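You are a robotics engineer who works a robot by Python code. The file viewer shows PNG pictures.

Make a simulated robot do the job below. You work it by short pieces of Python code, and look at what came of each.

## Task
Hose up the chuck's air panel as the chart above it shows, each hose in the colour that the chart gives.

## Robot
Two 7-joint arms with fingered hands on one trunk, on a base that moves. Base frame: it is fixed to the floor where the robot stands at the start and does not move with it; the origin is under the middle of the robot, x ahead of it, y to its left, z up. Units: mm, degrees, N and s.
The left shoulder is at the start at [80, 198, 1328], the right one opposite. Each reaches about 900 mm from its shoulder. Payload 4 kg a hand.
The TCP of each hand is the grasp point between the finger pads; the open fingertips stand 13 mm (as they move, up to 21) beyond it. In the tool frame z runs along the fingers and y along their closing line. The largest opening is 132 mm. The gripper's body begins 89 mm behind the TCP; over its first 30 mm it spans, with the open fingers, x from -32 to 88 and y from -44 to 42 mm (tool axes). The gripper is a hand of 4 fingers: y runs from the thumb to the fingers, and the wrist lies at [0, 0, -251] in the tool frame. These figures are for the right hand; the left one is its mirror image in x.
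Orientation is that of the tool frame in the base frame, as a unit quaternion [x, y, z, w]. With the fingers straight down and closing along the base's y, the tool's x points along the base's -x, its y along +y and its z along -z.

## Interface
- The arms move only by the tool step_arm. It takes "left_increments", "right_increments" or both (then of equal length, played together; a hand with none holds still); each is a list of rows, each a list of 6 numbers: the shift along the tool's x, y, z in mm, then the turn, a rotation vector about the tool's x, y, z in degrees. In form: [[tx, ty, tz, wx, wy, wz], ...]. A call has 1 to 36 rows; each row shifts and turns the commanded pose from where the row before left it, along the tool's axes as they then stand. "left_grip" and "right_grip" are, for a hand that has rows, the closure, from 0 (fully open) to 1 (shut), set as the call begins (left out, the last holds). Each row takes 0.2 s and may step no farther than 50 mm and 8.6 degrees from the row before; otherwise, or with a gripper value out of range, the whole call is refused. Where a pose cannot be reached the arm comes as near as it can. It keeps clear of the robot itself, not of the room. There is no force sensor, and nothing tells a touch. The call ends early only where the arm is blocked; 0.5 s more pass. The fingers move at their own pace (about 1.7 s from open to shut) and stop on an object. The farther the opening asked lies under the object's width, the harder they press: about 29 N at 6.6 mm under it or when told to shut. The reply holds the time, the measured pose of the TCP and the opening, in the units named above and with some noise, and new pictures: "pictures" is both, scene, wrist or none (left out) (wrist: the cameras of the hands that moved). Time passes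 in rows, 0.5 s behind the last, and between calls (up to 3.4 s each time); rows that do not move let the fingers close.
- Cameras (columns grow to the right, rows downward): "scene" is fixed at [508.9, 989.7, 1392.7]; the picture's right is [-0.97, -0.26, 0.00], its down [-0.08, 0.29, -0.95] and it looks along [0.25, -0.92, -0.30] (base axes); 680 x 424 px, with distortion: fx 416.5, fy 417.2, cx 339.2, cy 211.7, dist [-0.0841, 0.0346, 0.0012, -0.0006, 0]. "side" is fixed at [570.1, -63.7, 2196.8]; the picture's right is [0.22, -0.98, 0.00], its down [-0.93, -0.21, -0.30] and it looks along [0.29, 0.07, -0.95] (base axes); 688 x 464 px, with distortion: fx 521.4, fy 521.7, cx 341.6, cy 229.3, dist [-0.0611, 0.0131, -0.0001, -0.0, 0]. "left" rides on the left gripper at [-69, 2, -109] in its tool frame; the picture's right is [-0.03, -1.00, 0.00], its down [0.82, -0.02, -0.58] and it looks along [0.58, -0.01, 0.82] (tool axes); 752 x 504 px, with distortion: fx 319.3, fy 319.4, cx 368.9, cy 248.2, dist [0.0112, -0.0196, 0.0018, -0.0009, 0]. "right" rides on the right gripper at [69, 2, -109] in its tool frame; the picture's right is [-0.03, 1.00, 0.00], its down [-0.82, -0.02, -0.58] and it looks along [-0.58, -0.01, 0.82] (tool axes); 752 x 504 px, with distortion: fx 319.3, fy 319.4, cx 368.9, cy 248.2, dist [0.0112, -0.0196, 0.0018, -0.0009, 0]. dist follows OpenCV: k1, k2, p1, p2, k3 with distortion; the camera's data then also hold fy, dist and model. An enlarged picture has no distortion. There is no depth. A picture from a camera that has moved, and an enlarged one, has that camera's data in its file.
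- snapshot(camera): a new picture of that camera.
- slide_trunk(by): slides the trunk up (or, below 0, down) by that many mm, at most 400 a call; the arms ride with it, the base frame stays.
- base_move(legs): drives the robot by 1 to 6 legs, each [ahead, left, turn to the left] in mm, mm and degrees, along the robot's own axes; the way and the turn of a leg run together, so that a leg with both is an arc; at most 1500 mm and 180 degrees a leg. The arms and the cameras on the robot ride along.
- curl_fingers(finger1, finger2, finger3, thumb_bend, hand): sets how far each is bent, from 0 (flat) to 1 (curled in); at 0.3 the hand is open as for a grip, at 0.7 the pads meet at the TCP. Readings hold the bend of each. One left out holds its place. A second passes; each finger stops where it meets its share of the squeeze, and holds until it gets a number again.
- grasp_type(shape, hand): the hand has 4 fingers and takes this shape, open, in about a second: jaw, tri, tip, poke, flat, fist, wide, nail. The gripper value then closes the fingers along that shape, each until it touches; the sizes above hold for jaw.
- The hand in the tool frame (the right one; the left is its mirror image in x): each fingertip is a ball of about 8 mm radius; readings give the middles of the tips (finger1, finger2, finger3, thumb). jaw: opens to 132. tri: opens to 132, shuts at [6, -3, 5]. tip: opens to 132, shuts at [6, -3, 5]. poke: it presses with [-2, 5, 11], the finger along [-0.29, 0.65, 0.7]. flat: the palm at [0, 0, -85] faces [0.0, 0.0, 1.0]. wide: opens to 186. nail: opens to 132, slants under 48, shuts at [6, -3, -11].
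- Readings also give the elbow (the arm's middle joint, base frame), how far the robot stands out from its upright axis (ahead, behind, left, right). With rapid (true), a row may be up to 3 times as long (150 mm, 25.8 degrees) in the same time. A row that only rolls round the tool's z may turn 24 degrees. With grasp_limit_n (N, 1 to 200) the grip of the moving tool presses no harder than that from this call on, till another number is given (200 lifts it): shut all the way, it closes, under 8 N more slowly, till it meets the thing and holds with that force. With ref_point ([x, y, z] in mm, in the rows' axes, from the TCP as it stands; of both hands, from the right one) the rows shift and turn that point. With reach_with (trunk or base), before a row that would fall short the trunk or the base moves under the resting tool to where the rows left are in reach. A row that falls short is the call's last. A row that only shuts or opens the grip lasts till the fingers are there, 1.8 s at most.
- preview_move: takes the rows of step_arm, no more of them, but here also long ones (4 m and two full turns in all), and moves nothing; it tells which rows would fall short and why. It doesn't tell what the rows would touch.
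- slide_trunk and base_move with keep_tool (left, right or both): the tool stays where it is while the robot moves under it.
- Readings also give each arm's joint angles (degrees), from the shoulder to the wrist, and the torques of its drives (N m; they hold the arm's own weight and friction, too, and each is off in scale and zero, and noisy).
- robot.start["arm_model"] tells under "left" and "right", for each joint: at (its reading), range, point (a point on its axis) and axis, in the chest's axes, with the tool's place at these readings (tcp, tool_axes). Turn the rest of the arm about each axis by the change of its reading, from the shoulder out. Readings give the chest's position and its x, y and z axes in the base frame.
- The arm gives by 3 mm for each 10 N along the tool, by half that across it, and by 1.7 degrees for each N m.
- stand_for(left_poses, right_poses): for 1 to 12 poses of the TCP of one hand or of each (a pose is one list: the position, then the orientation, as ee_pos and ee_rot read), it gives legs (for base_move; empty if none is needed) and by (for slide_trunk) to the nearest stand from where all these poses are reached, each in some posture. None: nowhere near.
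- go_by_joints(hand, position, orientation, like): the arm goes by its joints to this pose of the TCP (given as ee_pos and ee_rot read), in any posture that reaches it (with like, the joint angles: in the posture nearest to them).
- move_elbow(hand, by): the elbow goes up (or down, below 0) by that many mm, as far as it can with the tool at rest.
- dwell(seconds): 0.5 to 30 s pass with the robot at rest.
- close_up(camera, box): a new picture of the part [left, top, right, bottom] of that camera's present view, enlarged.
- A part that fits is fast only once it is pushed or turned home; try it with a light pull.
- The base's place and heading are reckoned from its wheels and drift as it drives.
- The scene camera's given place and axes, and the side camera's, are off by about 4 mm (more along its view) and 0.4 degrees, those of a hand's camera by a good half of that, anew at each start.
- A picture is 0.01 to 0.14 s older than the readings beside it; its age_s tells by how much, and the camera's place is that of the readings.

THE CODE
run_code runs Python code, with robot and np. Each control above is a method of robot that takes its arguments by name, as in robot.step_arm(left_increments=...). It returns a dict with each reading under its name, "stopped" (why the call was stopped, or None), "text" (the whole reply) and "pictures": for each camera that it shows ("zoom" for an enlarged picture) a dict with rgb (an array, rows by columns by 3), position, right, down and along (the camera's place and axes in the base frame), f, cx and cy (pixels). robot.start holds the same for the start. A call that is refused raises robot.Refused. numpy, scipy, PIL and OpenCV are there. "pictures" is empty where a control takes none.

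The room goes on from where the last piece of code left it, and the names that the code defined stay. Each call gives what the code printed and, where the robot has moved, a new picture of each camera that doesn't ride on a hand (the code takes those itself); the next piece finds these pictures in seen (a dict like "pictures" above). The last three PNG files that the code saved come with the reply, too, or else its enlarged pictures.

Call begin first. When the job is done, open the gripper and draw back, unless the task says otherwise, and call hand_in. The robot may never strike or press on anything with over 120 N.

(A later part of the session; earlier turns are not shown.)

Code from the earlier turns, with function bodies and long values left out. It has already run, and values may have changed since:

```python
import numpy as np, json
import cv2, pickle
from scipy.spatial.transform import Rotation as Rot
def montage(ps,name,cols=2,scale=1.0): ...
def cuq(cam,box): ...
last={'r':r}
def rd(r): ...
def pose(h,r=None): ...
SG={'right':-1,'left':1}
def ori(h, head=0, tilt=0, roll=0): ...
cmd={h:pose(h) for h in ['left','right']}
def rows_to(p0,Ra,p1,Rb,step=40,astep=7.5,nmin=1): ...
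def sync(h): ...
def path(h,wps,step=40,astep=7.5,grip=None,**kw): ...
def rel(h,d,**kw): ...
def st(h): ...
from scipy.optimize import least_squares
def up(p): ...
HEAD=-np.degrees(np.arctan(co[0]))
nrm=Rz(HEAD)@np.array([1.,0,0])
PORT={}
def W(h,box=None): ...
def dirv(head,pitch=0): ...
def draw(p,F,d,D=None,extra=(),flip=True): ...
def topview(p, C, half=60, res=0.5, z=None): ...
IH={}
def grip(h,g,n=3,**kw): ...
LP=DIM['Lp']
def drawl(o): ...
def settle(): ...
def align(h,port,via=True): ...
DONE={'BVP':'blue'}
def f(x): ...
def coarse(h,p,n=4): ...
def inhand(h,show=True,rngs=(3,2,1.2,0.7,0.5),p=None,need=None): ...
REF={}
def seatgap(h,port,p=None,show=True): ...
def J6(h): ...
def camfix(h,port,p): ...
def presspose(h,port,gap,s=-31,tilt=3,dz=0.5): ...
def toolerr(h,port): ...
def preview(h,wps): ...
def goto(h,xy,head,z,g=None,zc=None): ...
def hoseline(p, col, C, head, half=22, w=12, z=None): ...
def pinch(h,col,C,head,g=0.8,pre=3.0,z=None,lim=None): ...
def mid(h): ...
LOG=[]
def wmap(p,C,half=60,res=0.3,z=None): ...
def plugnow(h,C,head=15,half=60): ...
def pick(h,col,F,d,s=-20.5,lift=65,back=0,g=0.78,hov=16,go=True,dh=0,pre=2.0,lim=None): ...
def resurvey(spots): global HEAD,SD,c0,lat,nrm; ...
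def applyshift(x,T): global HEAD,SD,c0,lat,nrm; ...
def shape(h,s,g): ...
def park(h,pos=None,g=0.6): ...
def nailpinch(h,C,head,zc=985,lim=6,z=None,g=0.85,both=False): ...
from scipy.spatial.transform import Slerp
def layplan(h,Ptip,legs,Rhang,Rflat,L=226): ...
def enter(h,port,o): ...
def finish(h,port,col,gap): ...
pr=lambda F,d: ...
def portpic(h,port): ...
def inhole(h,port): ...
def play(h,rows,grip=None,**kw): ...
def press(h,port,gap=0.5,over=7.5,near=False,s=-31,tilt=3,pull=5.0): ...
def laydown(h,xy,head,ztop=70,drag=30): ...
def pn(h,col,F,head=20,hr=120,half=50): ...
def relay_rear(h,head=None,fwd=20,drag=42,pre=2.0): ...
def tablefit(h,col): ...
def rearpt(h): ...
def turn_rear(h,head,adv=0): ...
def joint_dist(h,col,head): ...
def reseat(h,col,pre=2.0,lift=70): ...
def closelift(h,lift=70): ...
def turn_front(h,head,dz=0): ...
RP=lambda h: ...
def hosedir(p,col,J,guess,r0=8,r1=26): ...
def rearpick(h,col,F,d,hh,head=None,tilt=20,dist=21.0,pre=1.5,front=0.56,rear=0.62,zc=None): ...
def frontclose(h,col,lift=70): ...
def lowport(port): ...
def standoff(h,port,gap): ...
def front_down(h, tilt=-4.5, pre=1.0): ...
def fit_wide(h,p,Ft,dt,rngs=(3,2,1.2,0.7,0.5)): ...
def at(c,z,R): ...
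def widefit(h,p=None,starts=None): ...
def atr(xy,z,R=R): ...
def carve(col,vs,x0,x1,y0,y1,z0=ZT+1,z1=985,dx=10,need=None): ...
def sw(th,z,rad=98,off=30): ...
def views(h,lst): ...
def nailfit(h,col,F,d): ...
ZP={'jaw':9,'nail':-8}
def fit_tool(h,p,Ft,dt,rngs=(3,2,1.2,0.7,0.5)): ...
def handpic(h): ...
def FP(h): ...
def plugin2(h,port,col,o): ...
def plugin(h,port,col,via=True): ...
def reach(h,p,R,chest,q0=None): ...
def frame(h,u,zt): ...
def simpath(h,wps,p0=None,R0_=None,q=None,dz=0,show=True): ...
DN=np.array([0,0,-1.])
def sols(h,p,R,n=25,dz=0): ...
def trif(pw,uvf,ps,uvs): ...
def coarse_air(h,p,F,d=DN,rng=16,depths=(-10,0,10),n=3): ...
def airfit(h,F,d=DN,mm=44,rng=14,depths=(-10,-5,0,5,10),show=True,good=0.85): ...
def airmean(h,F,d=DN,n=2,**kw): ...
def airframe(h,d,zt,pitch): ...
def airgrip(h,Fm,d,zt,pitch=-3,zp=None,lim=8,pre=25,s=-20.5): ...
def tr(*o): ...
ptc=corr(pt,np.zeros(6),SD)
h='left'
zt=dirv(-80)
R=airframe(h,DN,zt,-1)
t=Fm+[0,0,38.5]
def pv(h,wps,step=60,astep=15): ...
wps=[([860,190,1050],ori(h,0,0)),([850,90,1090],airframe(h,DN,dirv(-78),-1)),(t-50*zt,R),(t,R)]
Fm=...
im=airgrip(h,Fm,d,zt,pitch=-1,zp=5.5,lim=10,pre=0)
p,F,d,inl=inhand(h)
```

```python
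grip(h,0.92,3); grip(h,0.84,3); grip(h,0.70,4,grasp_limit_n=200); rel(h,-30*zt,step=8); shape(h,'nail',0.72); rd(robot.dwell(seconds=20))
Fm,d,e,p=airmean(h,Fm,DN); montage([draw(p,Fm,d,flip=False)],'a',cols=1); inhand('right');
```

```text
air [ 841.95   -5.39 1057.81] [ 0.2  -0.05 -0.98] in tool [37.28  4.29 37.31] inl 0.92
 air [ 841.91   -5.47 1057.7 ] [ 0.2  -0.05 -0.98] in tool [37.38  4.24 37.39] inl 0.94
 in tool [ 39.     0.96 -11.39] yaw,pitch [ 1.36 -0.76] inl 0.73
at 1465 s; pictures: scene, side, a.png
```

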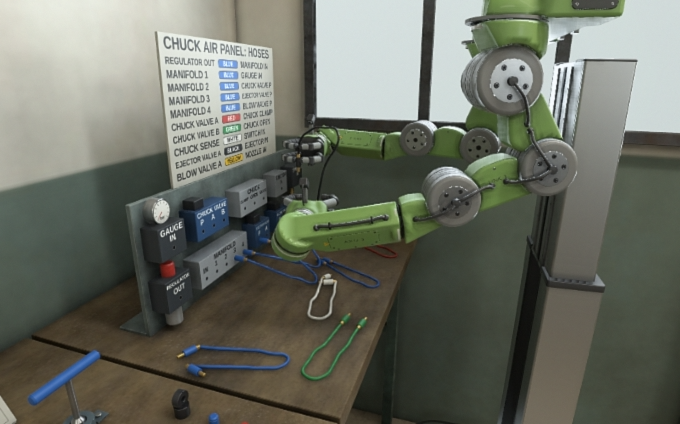

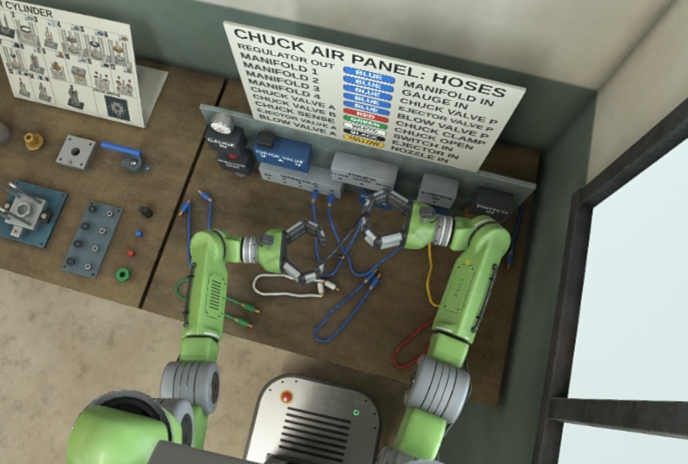

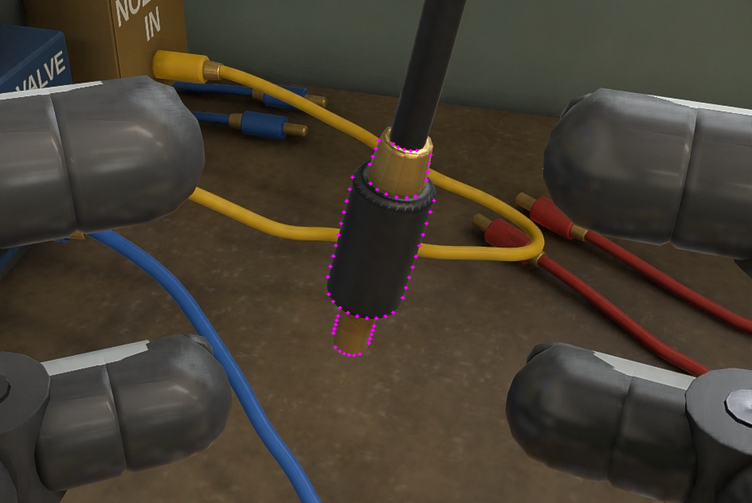

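```python
im=airgrip(h,Fm,d,zt,pitch=-1.5,lim=8,pre=0); rd(robot.dwell(seconds=2)); p,F,d,inl=inhand(h); montage([im,mid(h)],'a',cols=2); st(h)
```

```text
air [ 842.21   -5.51 1059.09] [ 0.21 -0.05 -0.98] in tool [ 37.04   1.79 -11.78] inl 0.92
 air [ 842.38   -5.78 1059.03] [ 0.21 -0.05 -0.98] in tool [ 37.15   1.91 -11.49] inl 0.92
 in tool [ 38.02   3.1  -14.34] yaw,pitch [3.08 3.47] inl 0.8
 tips [  6.2  -9.9  12.3 -11.  -12.3 -10.6 -11.  -10.6]
 in tool [ 38.15   3.1  -14.23] yaw,pitch [3.12 3.56] inl 0.83
left pos [ 838.8  -15.5 1098.2] err [ 1.41 -2.3   0.45] rot err [-0.08 -0.15 -0.05] w 4.9 q [5.3, -28.1, 80.6, 25.6, 127.4, -105.2, 9.9] elbow [505.4, 202.1, 1180.3]
at 1474 s; pictures: scene, side, a.png
```

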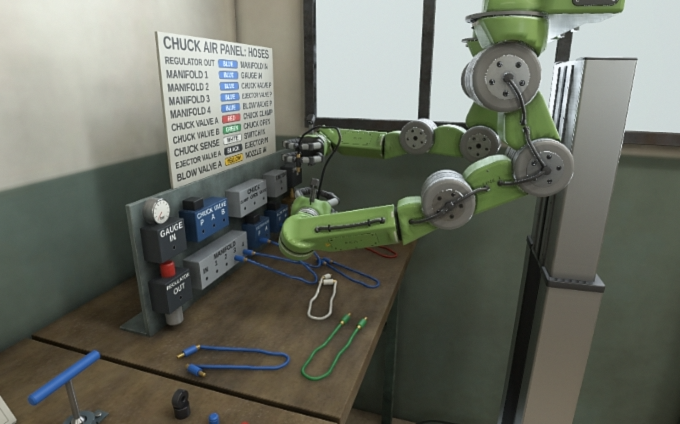

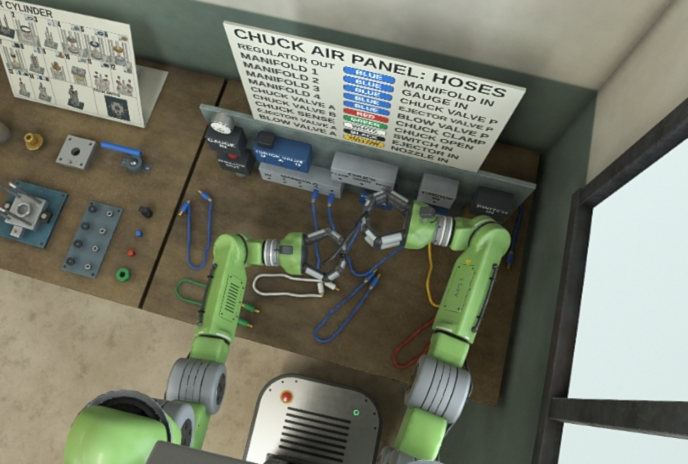

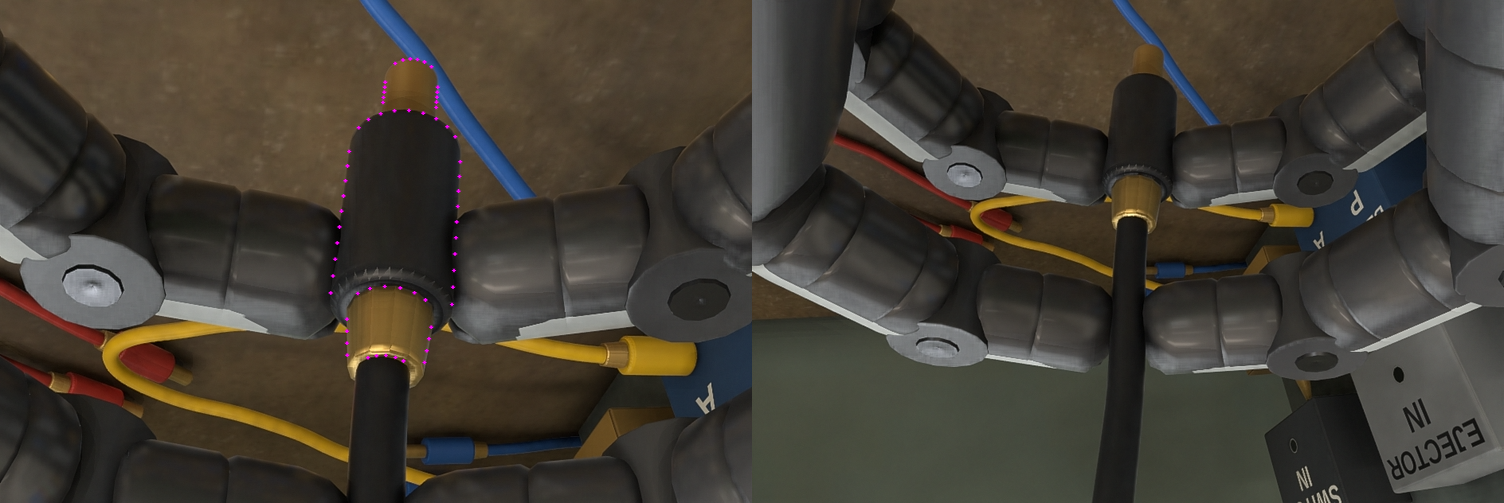

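```python
def rows2(tl,Rl,tr_,Rr,step,astep,cl=None,cr=None):
    cl=cl or cmd['left']; cr=cr or cmd['right']
    n=max(len(rows_to(*cl,np.array(tl,float),Rl,step,astep)),len(rows_to(*cr,np.array(tr_,float),Rr,step,astep)))
    return rows_to(*cl,np.array(tl,float),Rl,step,astep,n),rows_to(*cr,np.array(tr_,float),Rr,step,astep,n)
def pv2(wps):
    A=[];B=[]; cl,cr=cmd['left'],cmd['right']
    for tl,Rl,tr_,Rr in wps:
        a,b=rows2(tl,Rl,tr_,Rr,50,12,cl,cr); A+=a; B+=b; cl,cr=(np.array(tl,float),Rl),(np.array(tr_,float),Rr)
    t=robot.preview_move(left_increments=A[:36],right_increments=B[:36])['text']; ok='fall short' not in t
    if not ok: print(len(A),t[:600])
    return ok
def path2(wps,step=10,astep=4):
    for tl,Rl,tr_,Rr in wps:
        a,b=rows2(tl,Rl,tr_,Rr,step,astep); cmd['left']=(np.array(tl,float),Rl); cmd['right']=(np.array(tr_,float),Rr)
        for i in range(0,len(a),36):
            r=rd(robot.step_arm(left_increments=a[i:i+36],right_increments=b[i:i+36])); LOG.append(r['text'])
            if r['stopped'] or 'short' in r['text']:
                print([l for l in r['text'].split('\n') if 'short' in l],r['stopped']); sync('left'); sync('right'); raise RuntimeError('stopped')
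def sl(Ra,Rb,t): return Slerp([0,1],Rot.from_matrix([Ra,Rb]))(t).as_matrix()
Rl0,Rr0=cmd['left'][1],cmd['right'][1]; Vl,Vr=ori('left',HEAD,0),ori('right',HEAD,0)
wps=[([850,45,1090],Rl0,[890,-95,1150],Rr0),([880,55,1060],sl(Rl0,Vl,0.5),[890,-130,1100],sl(Rr0,Vr,0.5)),([895,45,1030],Vl,[900,-165,1060],Vr)]
if pv2(wps):
    ims=[]
    for w in wps:
        path2([w]); inhand('left'); inhand('right'); ims.append(cuq('side',[230,170,480,340])['rgb'])
    montage(ims+[cuq('scene',[220,120,420,290])['rgb']],'a',cols=2)
```

```text
in tool [ 38.61   3.08 -13.6 ] yaw,pitch [3.2  2.21] inl 0.75
 in tool [ 39.27   0.94 -10.9 ] yaw,pitch [ 1.39 -1.29] inl 0.77
['right hand out of reach, approached as far as the arm can: row 12 (row 12: joint 4, 6 at its end (1 is at the shoulder); short by 4.0 mm and 4.0 degrees)'] None
Traceback (most recent call last):
  File "code175", line 25, in <module>
    path2([w]); inhand('left'); inhand('right'); ims.append(cuq('side',[230,170,480,340])['rgb'])
    ~~~~~^^^^^
  File "code175", line 18, in path2
    print([l for l in r['text'].split('\n') if 'short' in l],r['stopped']); sync('left'); sync('right'); raise RuntimeError('stopped')
                                                                                                         ^^^^^^^^^^^^^^^^^^^^^^^^^^^^^
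RuntimeError: stopped
at 1479 s; pictures: scene, side, 1802_zoom.png, 1803_zoom.png, 1804_zoom.png
```

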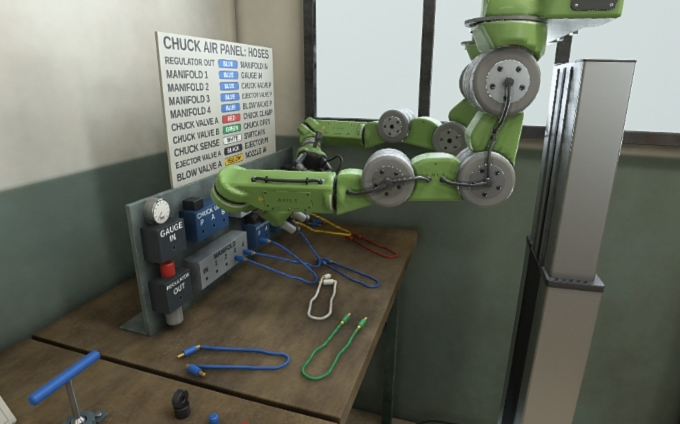

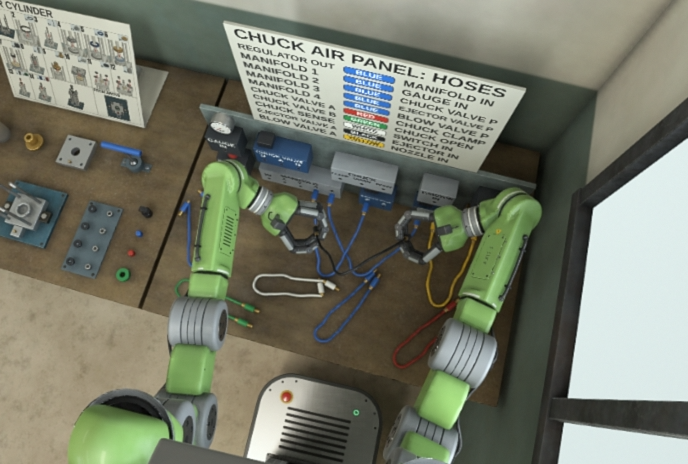

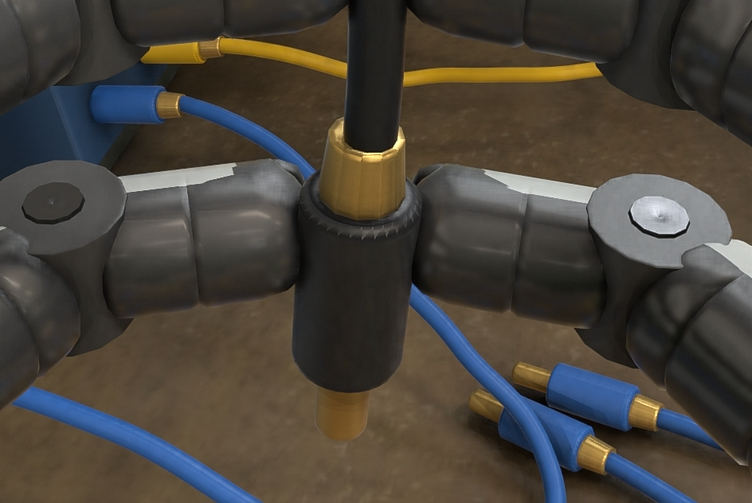

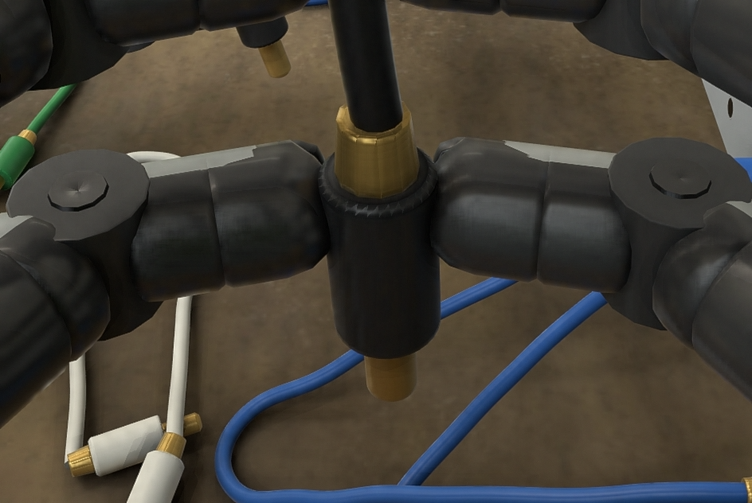

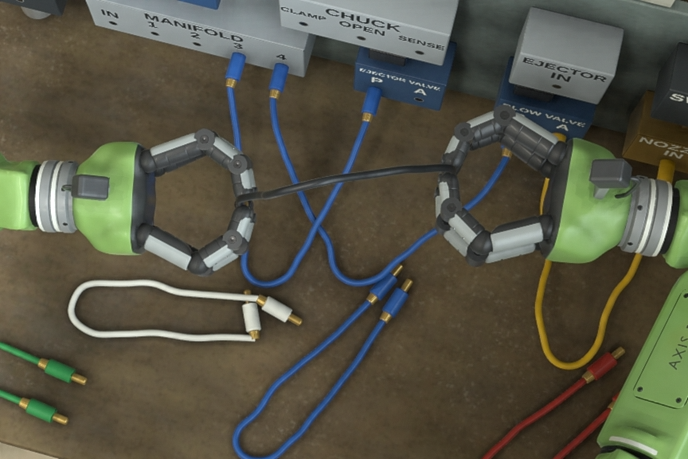

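```python
st('left'); st('right'); print(cmd['left'][1][:,2],cmd['right'][1][:,2])
def midR(h,a,b):
    # a: plug's rise from straight down (0) to forward (90); b: hand's roll from level (0) to upright (90)
    s=1 if h=='right' else -1; a,b=np.radians([a,b]); u=np.array([np.sin(a),0,-np.cos(a)]); dn=np.array([-np.cos(a),0,-np.sin(a)])
    return frame(h,u,np.cos(b)*np.array([0,s,0.])+np.sin(b)*dn)
wps=[([875,55,1060],midR('left',70,25),[880,-130,1090],midR('right',70,25)),([885,50,1040],midR('left',90,55),[890,-150,1060],midR('right',90,55)),([895,45,1030],Vl,[900,-165,1050],Vr)]
simpath('left',[w[:2] for w in wps]); simpath('right',[w[2:] for w in wps]); print(pv2(wps))
```

```text
left pos [ 873.9   51.  1066.7] err [0. 0. 0.] rot err [0. 0. 0.] w 4.7 q [8.0, 5.5, 69.8, 15.1, 113.5, -138.9, 10.6] elbow [615.4, 223.2, 1219.9]
right pos [ 889.9 -116.8 1115. ] err [0. 0. 0.] rot err [0. 0. 0.] w 6.3 q [14.0, 24.1, 62.9, 2.8, 133.2, -165.2, 39.5] elbow [663.0, -255.9, 1271.0]
[-0.19 -0.86 -0.47] [-0.29  0.84 -0.47]
[ 875.   55. 1060.] [  10.    4.   61.   26.  119. -139.  -22.] err 0.0 maxstep 4.0 J2min 4.0
[ 885.   50. 1040.] [  -0.   -4.   65.   49.   86. -134.  -28.] err 0.0 maxstep 4.0 J2min -4.0
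[ 895.   45. 1030.] [ -18.    6.   62.   43.   58. -146.  -16.] err 0.0 maxstep 4.0 J2min -3.0
[ 880. -130. 1090.] [  18.   11.   54.   31.  138. -161.   -2.] err 0.0 maxstep 6.0 J2min 11.0
[ 890. -150. 1060.] [  12.    6.   50.   60.  112. -163.  -10.] err 0.0 maxstep 4.0 J2min 6.0
[ 900. -165. 1050.] [  -4.    5.   60.   53.   74. -164.   -9.] err 0.0 maxstep 5.0 J2min 4.0
True
at 1479 s; pictures: scene, side
```

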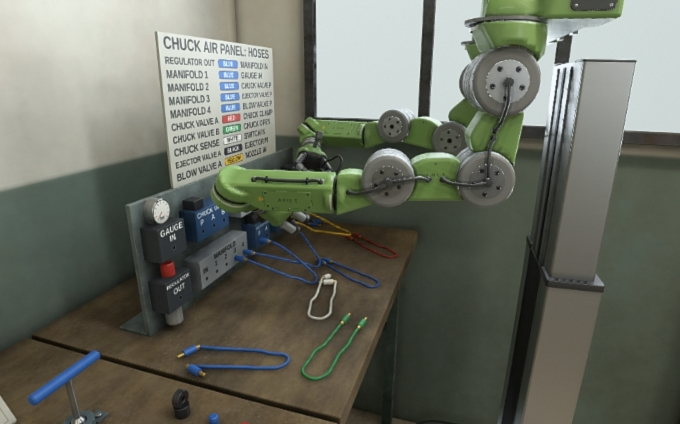

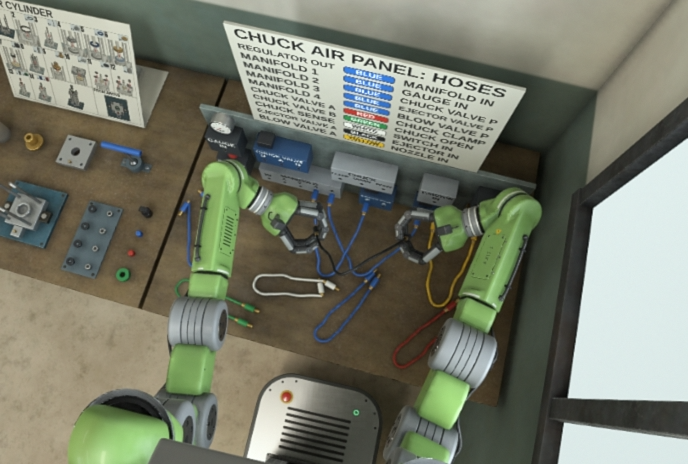

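```python
wps=[([875,60,1040],midR('left',70,25),[880,-115,1060],midR('right',70,25)),([885,55,1020],midR('left',90,55),[890,-135,1030],midR('right',90,55)),([895,45,1015],Vl,[900,-155,1020],Vr)]
if pv2(wps):
    for w in wps:
        path2([w]); inhand('left'); inhand('right')
    st('left'); st('right')
    montage([cuq('side',[230,170,480,340])['rgb'],cuq('scene',[220,120,420,290])['rgb']],'a',cols=2)
for hh,port in [('right','EJ'),('right','SW'),('right','CLAMP'),('left','GAUGE'),('left','CVP'),('left','SENSE')]:
    for tl in (0,4):
        R=ori(hh,HEAD,tl); p=PORT[port]-R@np.array([SG[hh]*40,0,-10]); q,e=reach(hh,p,R,np.array(last['r']['chest position'])); print(hh,port,tl,np.round(q),round(e,1))
```

```text
in tool [ 38.1    2.98 -14.13] yaw,pitch [2.79 1.4 ] inl 0.8
 in tool [ 38.82   0.95 -10.94] yaw,pitch [ 1.58 -2.63] inl 0.78
 in tool [ 38.3    2.98 -14.1 ] yaw,pitch [3.29 1.68] inl 0.8
 in tool [ 38.39   0.98 -11.15] yaw,pitch [ 2.06 -3.36] inl 0.8
 in tool [ 39.29   3.   -13.58] yaw,pitch [3.74 2.94] inl 0.81
 in tool [ 38.99   1.05 -10.83] yaw,pitch [ 2.49 -2.17] inl 0.81
left pos [ 895.    42.5 1015.9] err [ 0.  -2.5  0.9] rot err [-0.12 -0.11 -0.08] w 4.4 q [-18.5, 7.4, 55.6, 48.2, 57.0, -144.0, -17.6] elbow [612.6, 139.7, 1193.1]
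right pos [ 902.4 -154.9 1019. ] err [ 2.4  0.1 -1. ] rot err [-0.11  0.   -0.08] w 5.9 q [-5.2, 4.4, 54.8, 54.9, 62.4, -150.9, -19.2] elbow [605.6, -181.9, 1179.4]
right EJ 0 [  -2.   26.   43.   43.   60. -148.  -25.] 0.0
right EJ 4 [  -2.   22.   44.   49.   57. -144.  -28.] 0.0
right SW 0 [  11.   29.   39.   45.   61. -149.  -38.] 0.0
right SW 4 [  12.   24.   41.   50.   58. -145.  -41.] 0.0
right CLAMP 0 [ -24.   48.   24.   32.   47. -131.  -16.] 0.0
right CLAMP 4 [ -24.   42.   28.   36.   45. -129.  -17.] 0.0
left GAUGE 0 [  13.   40.   31.   37.   52. -138.  -53.] 0.0
left GAUGE 4 [  14.   34.   34.   41.   51. -135.  -56.] 0.0
left CVP 0 [   3.   33.   38.   39.   55. -142.  -40.] 0.0
left CVP 4 [   3.   28.   41.   44.   53. -139.  -43.] 0.0
left SENSE 0 [ -25.   49.   25.   29.   46. -129.  -21.] 0.0
left SENSE 4 [ -26.   42.   30.   33.   43. -127.  -22.] 0.0
at 1487 s; pictures: scene, side, a.png
```

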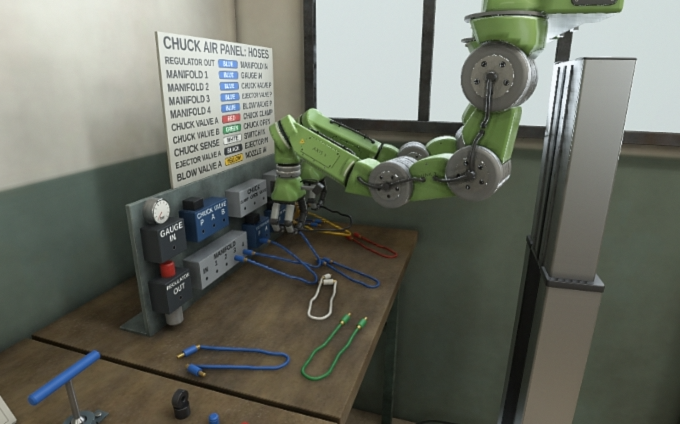

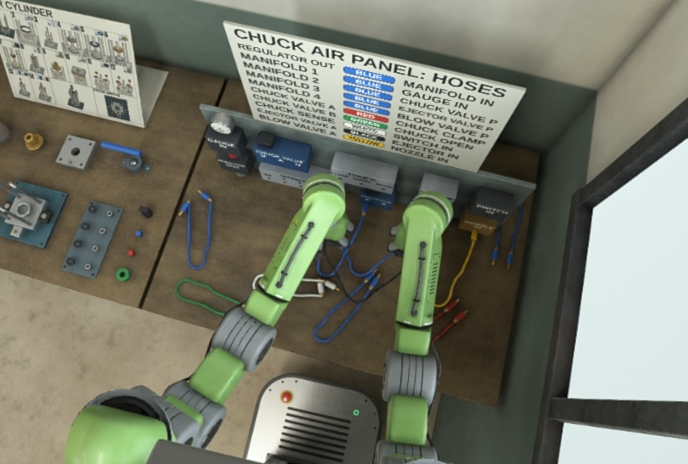

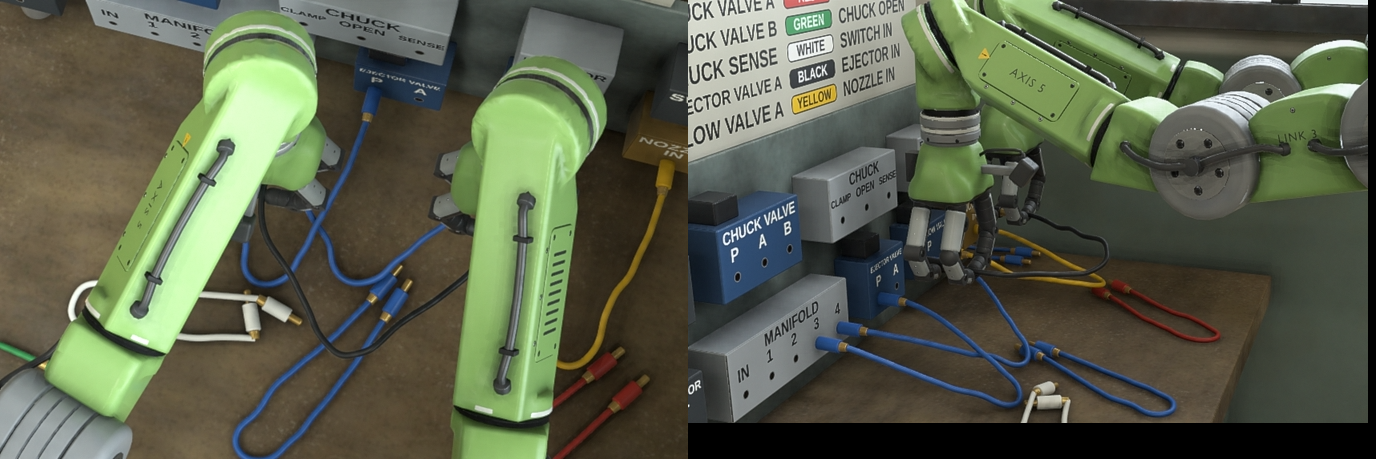

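```python
print(list(REF.keys()))
t,R=standoff('right','EJ',45); path2([([905,15,1040],Vl,t,R)],step=12)
o=align('right','EJ'); montage([drawl(o),cuq('scene',[220,100,400,250])['rgb']],'a',cols=2); st('right')
```

```text
['GAUGE', 'REG', 'MIN', 'M1', 'M2', 'M3', 'M4', 'CVP', 'CVA', 'CVB', 'CLAMP', 'OPEN', 'SENSE', 'EVP', 'EVA', 'BVP', 'BVA', 'NOZ', 'EJ', 'SW']
 in tool [ 37.84   1.1  -11.71] yaw,pitch [ 2.52 -2.88] inl 0.81
 look gap 11.2 lat 0.83 up 0.01 | yaw 0.1 pitch 0.7 | rim 48 sc 0.88 inl 0.78 [ 38.42   1.08 -11.24]
 look gap 8.1 lat -0.51 up -0.09 | yaw -0.0 pitch 0.9 | rim 35 sc 0.85 inl 0.81 [ 38.42   1.08 -11.25]
 look gap 5.5 lat -0.41 up 0.01 | yaw -0.0 pitch 0.7 | rim 30 sc 0.83 inl 0.78 [ 38.39   1.08 -11.27]
right pos [ 956.1 -178.3 1055.9] err [ 0.24  2.08 -1.91] rot err [ 0.13 -0.11  0.03] w 5.9 q [-2.1, 16.2, 49.9, 47.9, 56.6, -143.9, -25.8] elbow [643.6, -189.6, 1218.7]
at 1495 s; pictures: scene, side, a.png
```

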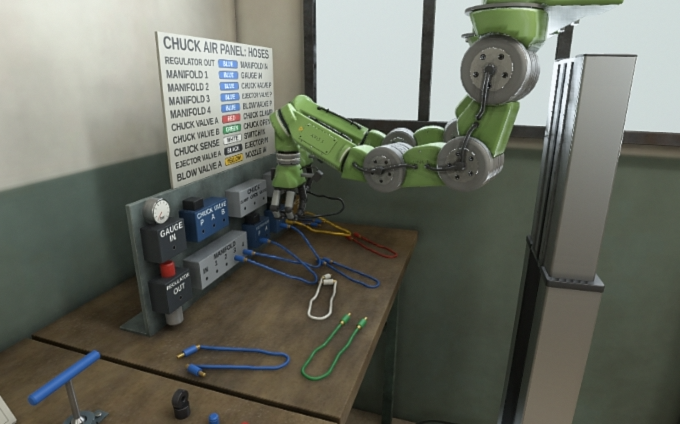

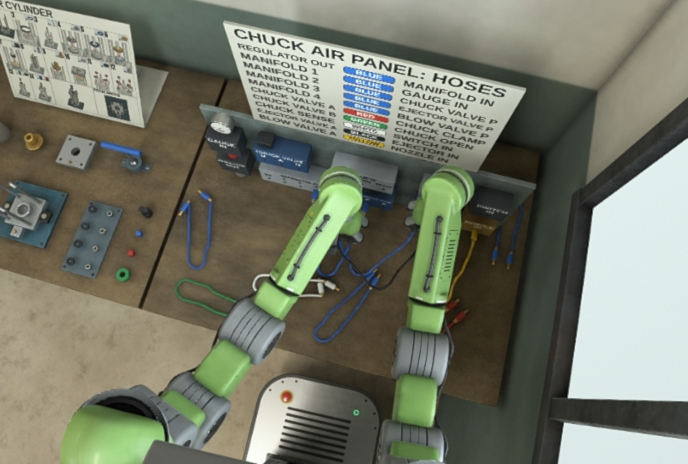

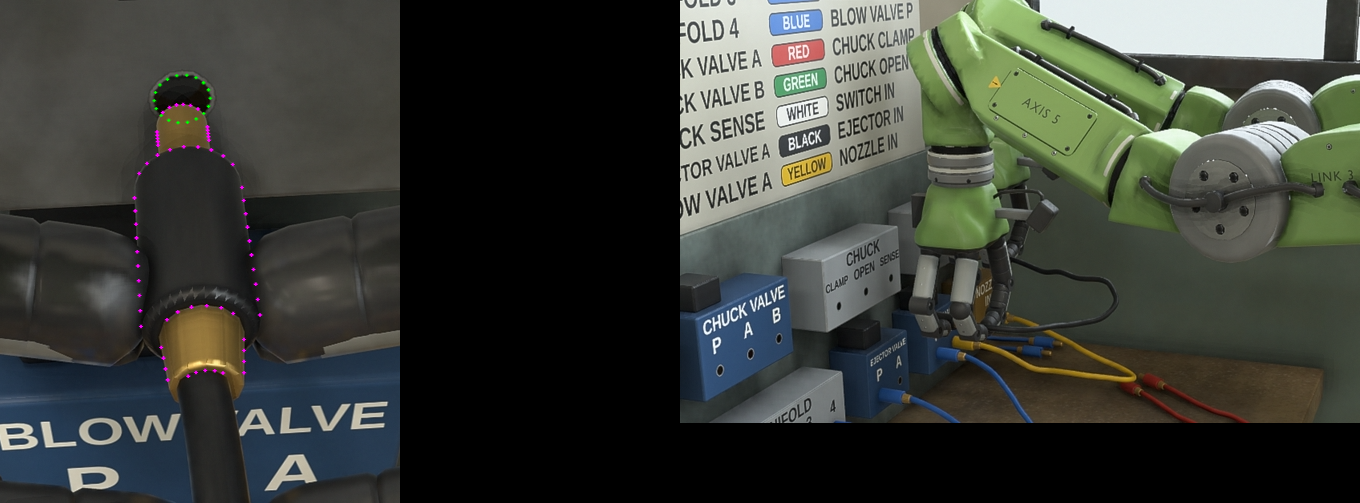

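```python
def give(h): return (cmd[h][0]-pose(h)[0])@nrm
def pushhome(h,port,col,o,over=7.0,pull=4.5,lim=22):
    b=[]
    for k in range(3): settle(); b.append(give(h))
    base=np.mean(b); ok,c,ims=enter(h,port,o)
    if not ok: montage(ims,'a',cols=4,scale=0.7); raise RuntimeError('did not enter')
    grip(h,1.0,2,grasp_limit_n=lim); gs=[]; gv=[]; js=[]
    for k in range(7):
        o=inhole(h,port); g=give(h)-base; gs.append(o['gap']); gv.append(g); js.append(J6(h))
        if g>over or (o['gap']<0.8 and g>over-1.5): break
        rel(h,np.clip(max(o['gap'],0)+over-0.5-g,1.5,4.0)*nrm,step=1.5)
    rel(h,-(g+pull)*nrm,step=2.5); o=inhole(h,port); gs.append(o['gap']); gv.append(give(h)-base); js.append(J6(h))
    print(' push gaps',np.array(gs),'give',np.array(gv),'J6',js)
    rel(h,-gv[-1]*nrm,nmin=2); im=draw(o['p'],o['F'],o['d'])[:,176:576]
    if o['gap']>1.3: montage(ims+[im],'a',cols=4,scale=0.7); raise RuntimeError('not home, still held')
    return release(h,port,col)
def release(h,port,col):
    grip(h,0.80,4,grasp_limit_n=200); z=-cmd[h][1][:,2]
    path(h,[(cmd[h][0]-3*nrm+12*z,None,6),(cmd[h][0]-12*nrm+40*z,None,12)]); settle()
    g_,im=seatgap(h,port)
    if g_<=1.05: DONE[port]=(col,round(float(g_),2))
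    else: print('NOT HOME')
    return im
im=pushhome('right','EJ','black',o); montage([im],'a',cols=1); inhand('left');
```

```text
chk gap 7.5 (8.0) lat -2.3 up -0.0 | pitch 0.8 give 0.3 J6 0.23 inl 0.53
 push gaps [ 7.03  6.42  4.11  0.16 -0.33  0.21] give [-0.42  1.88  3.89  5.27  6.46 -3.67] J6 [0.09, 0.68, 1.32, 1.33, 1.67, -1.08]
 EJ seat gap 0.08 lat -0.20 | match 0.98 inl 0.59
 in tool [ 39.54   3.07 -13.89] yaw,pitch [3.9  3.91] inl 0.77
at 1512 s; pictures: scene, side, a.png
```

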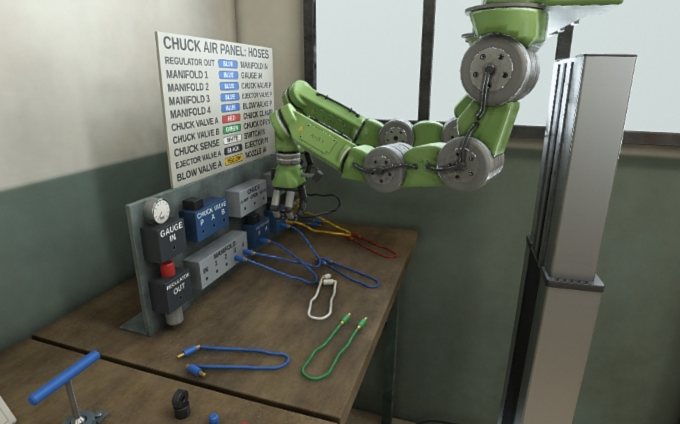

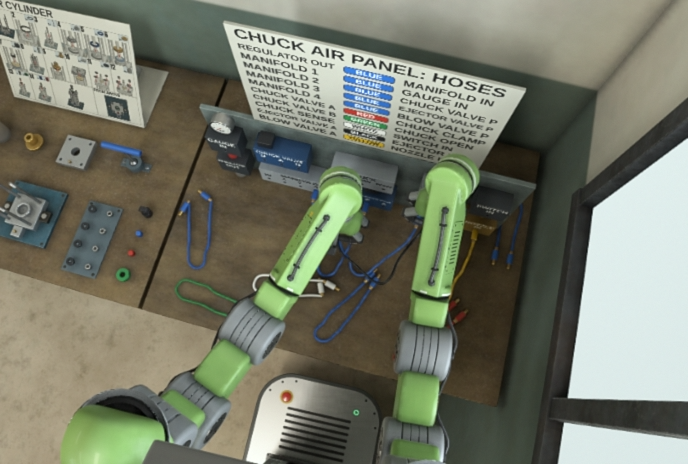

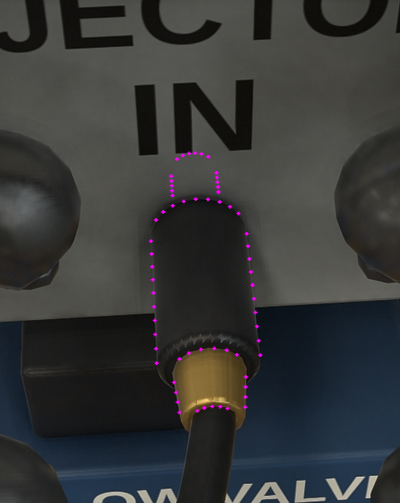

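```python
h='right'; wps=[([915,-290,1085],ori(h,0,6)),([830,-340,1040],ori(h,0,0))]
if pv(h,wps): path(h,wps,step=15)
C=np.array([857.6,42.9,1208.7+18]); im,s=topview(ptc,C+[0,-45,0],100,0.25,C[2]); im=(255*(im/255.)**0.7).astype(np.uint8)
for a in range(-80,81,20):
    for b in range(-120,21,20): cv2.drawMarker(im,(int((100-(b+45))/0.25),int((100-a)/0.25)),(255,255,0),0,7)
    cv2.putText(im,str(a),(2,int((100-a)/0.25)+4),0,0.4,(255,255,0))
for b in range(-120,21,20): cv2.putText(im,str(b),(int((100-(b+45))/0.25)-10,795),0,0.4,(255,255,0))
montage([im],'a',cols=1)
```

```text
at 1516 s; pictures: scene, side, a.png
```

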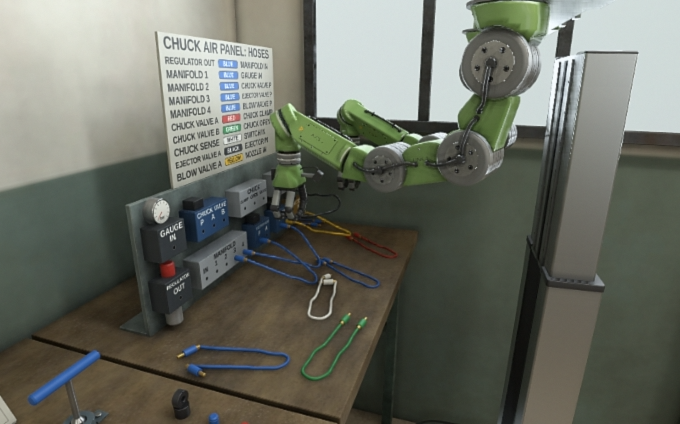

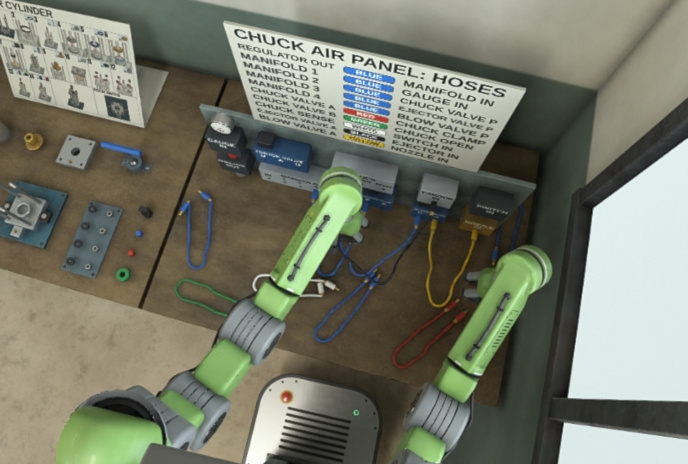

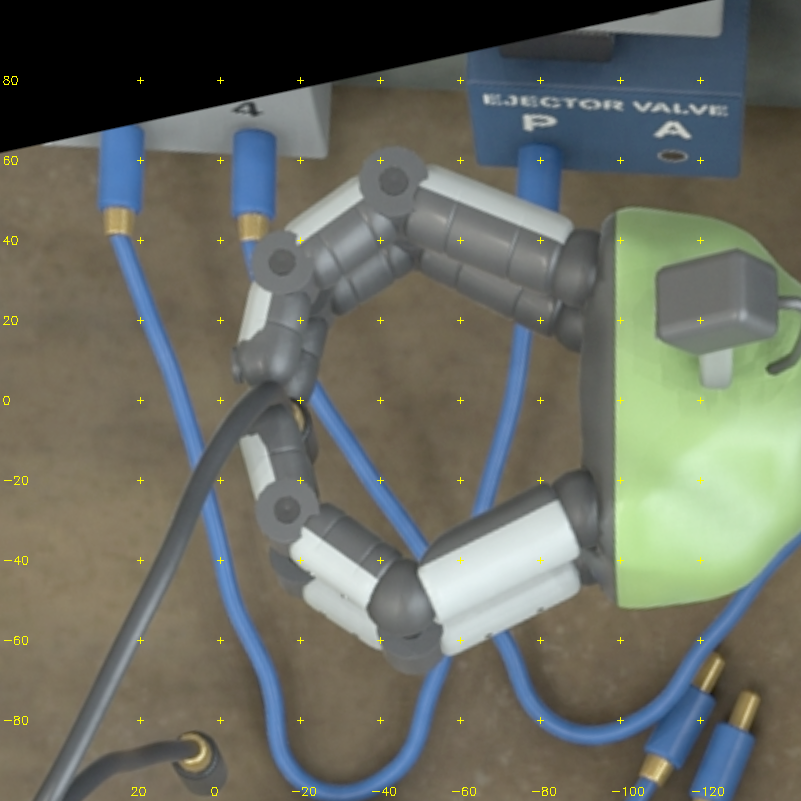

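```python
ch=np.array(last['r']['chest position'],float); print(ch)
h='left'
for dx,dy,dz in [(0,0,-120),(0,0,-200),(0,-60,0),(0,-60,-120),(0,-100,0),(0,-100,-80),(0,-140,0)]:
    out=[]
    for tl in (-3,3):
        R=ori(h,HEAD,tl,23); p=PORT['EVA']+8*nrm-R@np.array([SG[h]*39,0,-13]); q,e=reach(h,p,R,ch+[dx,dy,dz]); out.append((np.round(q),round(e,1)))
    print(dx,dy,dz,out)
print((p-251*R[:,2]))
```

```text
[ 354.2   -2.2 1424.7]
0 0 -120 [(array([ -33.,   79.,  -12.,   19.,   21., -117.,  -21.]), np.float64(20.3)), (array([ -34.,   78.,  -12.,   19.,   16., -113.,  -22.]), np.float64(7.1))]
0 0 -200 [(array([ -33.,   86.,  -12.,   19.,   28., -130.,  -16.]), np.float64(13.9)), (array([ -34.,   83.,   -9.,   19.,   23., -127.,  -18.]), np.float64(0.2))]
0 -60 0 [(array([ -28.,   68.,  -12.,   19.,   12., -100.,  -31.]), np.float64(23.1)), (array([-29.,  67., -12.,  19.,   7., -96., -31.]), np.float64(10.5))]
0 -60 -120 [(array([ -28.,   78.,  -12.,   19.,   22., -121.,  -23.]), np.float64(1.8)), (array([ -29.,   55.,   14.,   27.,   23., -128.,  -22.]), np.float64(0.0))]
0 -100 0 [(array([ -25.,   68.,  -12.,   19.,   11., -101.,  -33.]), np.float64(12.7)), (array([-26.,  63.,  -8.,  20.,   8., -99., -33.]), np.float64(0.1))]
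0 -100 -80 [(array([ -25.,   63.,    2.,   22.,   22., -122.,  -26.]), np.float64(0.0)), (array([ -26.,   47.,   17.,   30.,   20., -124.,  -28.]), np.float64(0.0))]
0 -140 0 [(array([ -21.,   67.,  -12.,   19.,   11., -102.,  -36.]), np.float64(3.6)), (array([ -22.,   46.,   10.,   27.,   11., -107.,  -36.]), np.float64(0.0))]
[ 970.   -161.25 1172.75]
at 1516 s; pictures: none, as the robot has not moved
```

```python
ROLL={'left':0,'right':0}; EX={}
def aligned(h,extra=0):
    Ft,dt=IH[h]; x=least_squares(lambda x:ori(h,x[0],x[1],ROLL[h])@dt-nrm,[HEAD,0]).x
    return ori(h,x[0],x[1]+extra,ROLL[h]),x
def standoff(h,port,gap):
    R,x=aligned(h); Ft,dt=IH[h]
    ex=np.clip(EX.get(port,2.0 if lowport(port) else -1.0)-x[1],0,4.0); R=ori(h,x[0],x[1]+ex,ROLL[h])
    return PORT[port]-gap*nrm-R@(Ft+LP*dt),R
def resync_keep(h):
    p,R=pose(h); print(h,'moved by',p-cmd[h][0]); sync(h)
r=rd(robot.base_move(legs=[[0,-100,0]],keep_tool='both')); print(r['stopped'],r['robot x, y, heading'])
r=rd(robot.slide_trunk(by=-90,keep_tool='both')); print(r['stopped'],r['chest position']); settle()
resync_keep('left'); resync_keep('right'); inhand('left'); st('left')
```

```text
None [349.2, -99.1, -0.1]
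None [352.8, -99.0, 1414.2]
left moved by [-0.3  0.8  3.8]
right moved by [0.  4.7 1. ]
 in tool [ 39.61   3.09 -13.92] yaw,pitch [3.94 4.08] inl 0.75
left pos [ 904.7   15.8 1043.8] err [0. 0. 0.] rot err [0. 0. 0.] w 4.4 q [-10.0, 6.9, 55.7, 51.7, 63.3, -151.8, -19.6] elbow [615.0, 65.5, 1199.7]
at 1521 s; pictures: scene, side, 1875_zoom.png
```

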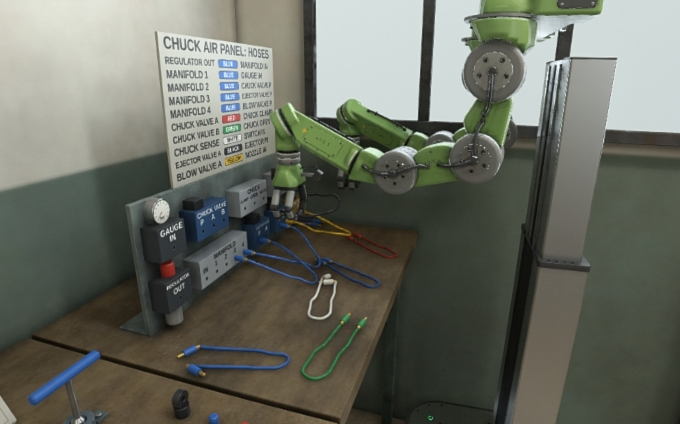

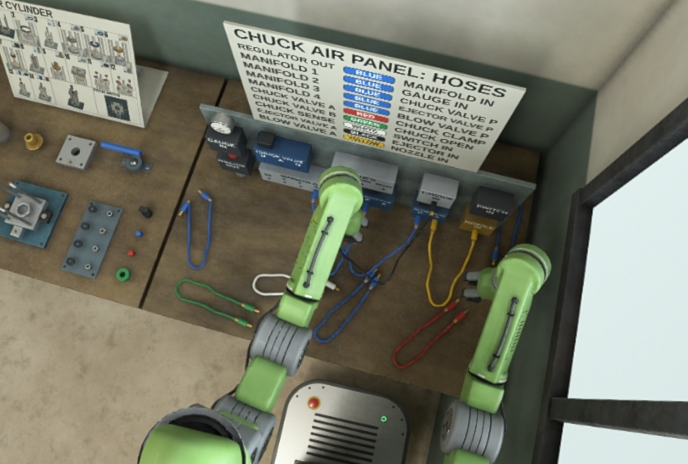

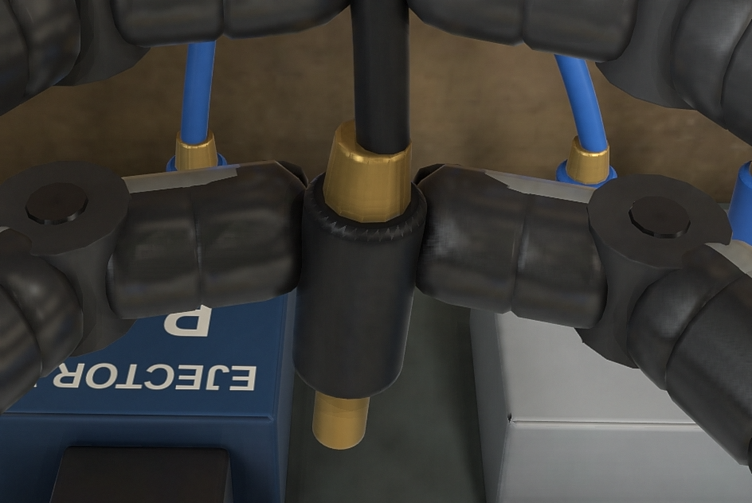

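```python
r=rd(robot.slide_trunk(by=-70)); print(r['stopped'],r['chest position']); settle(); sync('left'); sync('right')
h='left'; ROLL[h]=23; EX['EVA']=-1.2
t,R=standoff(h,'EVA',50); t2,_=standoff(h,'EVA',-14); wps=[(t+[0,0,25],R),(t,R)]
print(t,pv(h,wps+[(t2,R)])); simpath(h,wps+[(t2,R)])
```

```text
None [353.6, -97.8, 1346.5]
[914.62 -61.32 944.76] True
[915. -61. 970.] [ -28.   29.   39.   36.   42. -152.   -4.] err 0.0 maxstep 4.0 J2min 9.0
[915. -61. 945.] [ -28.   29.   33.   38.   38. -146.   -7.] err 0.0 maxstep 1.0 J2min 29.0
[979. -64. 945.] [ -25.   57.    7.   25.   24. -125.  -21.] err 0.0 maxstep 5.0 J2min 32.0
at 1523 s; pictures: scene, side
```

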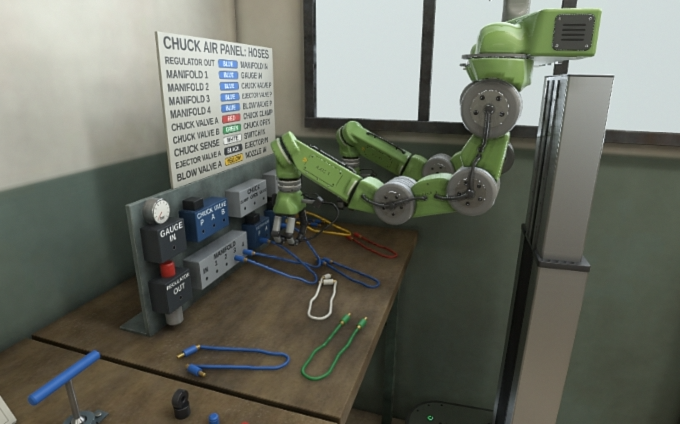

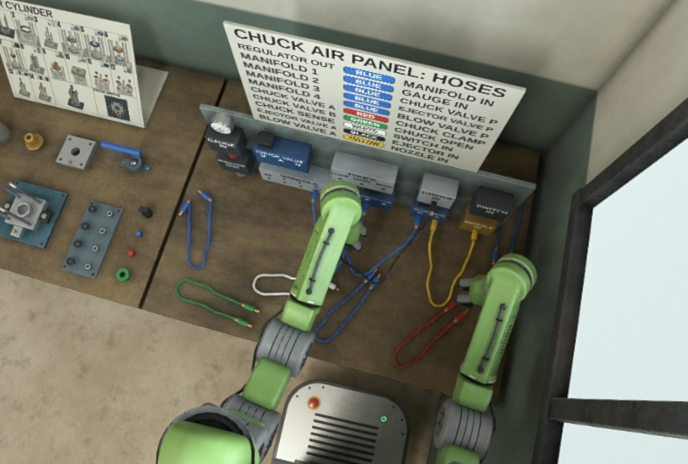

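```python
path(h,wps,step=10,astep=4); o=align(h,'EVA'); montage([drawl(o),up(W(h)),cuq('side',[330,150,470,280])['rgb'],cuq('scene',[220,140,360,270])['rgb']],'a',cols=2); st(h)
```

```text
in tool [ 38.4    2.93 -15.33] yaw,pitch [3.7  4.97] inl 0.78
 look gap 13.0 lat 1.26 up -1.17 | yaw -0.6 pitch 1.8 | rim 36 sc 0.66 inl 0.86 [ 37.86   2.92 -15.73]
 look gap 8.4 lat -0.06 up -1.10 | yaw -0.6 pitch 1.8 | rim 36 sc 0.86 inl 0.83 [ 37.82   2.92 -15.77]
 look gap 5.4 lat -0.23 up -0.11 | yaw -0.7 pitch 1.7 | rim 32 sc 0.85 inl 0.84 [ 37.87   2.92 -15.73]
left pos [960.4 -62.  942.6] err [-1.35 -0.26  0.7 ] rot err [ 0.33 -0.05  0.03] w 4.5 q [-25.9, 45.9, 19.5, 27.5, 27.1, -131.0, -17.9] elbow [688.9, -25.7, 1195.2]
at 1531 s; pictures: scene, side, a.png
```

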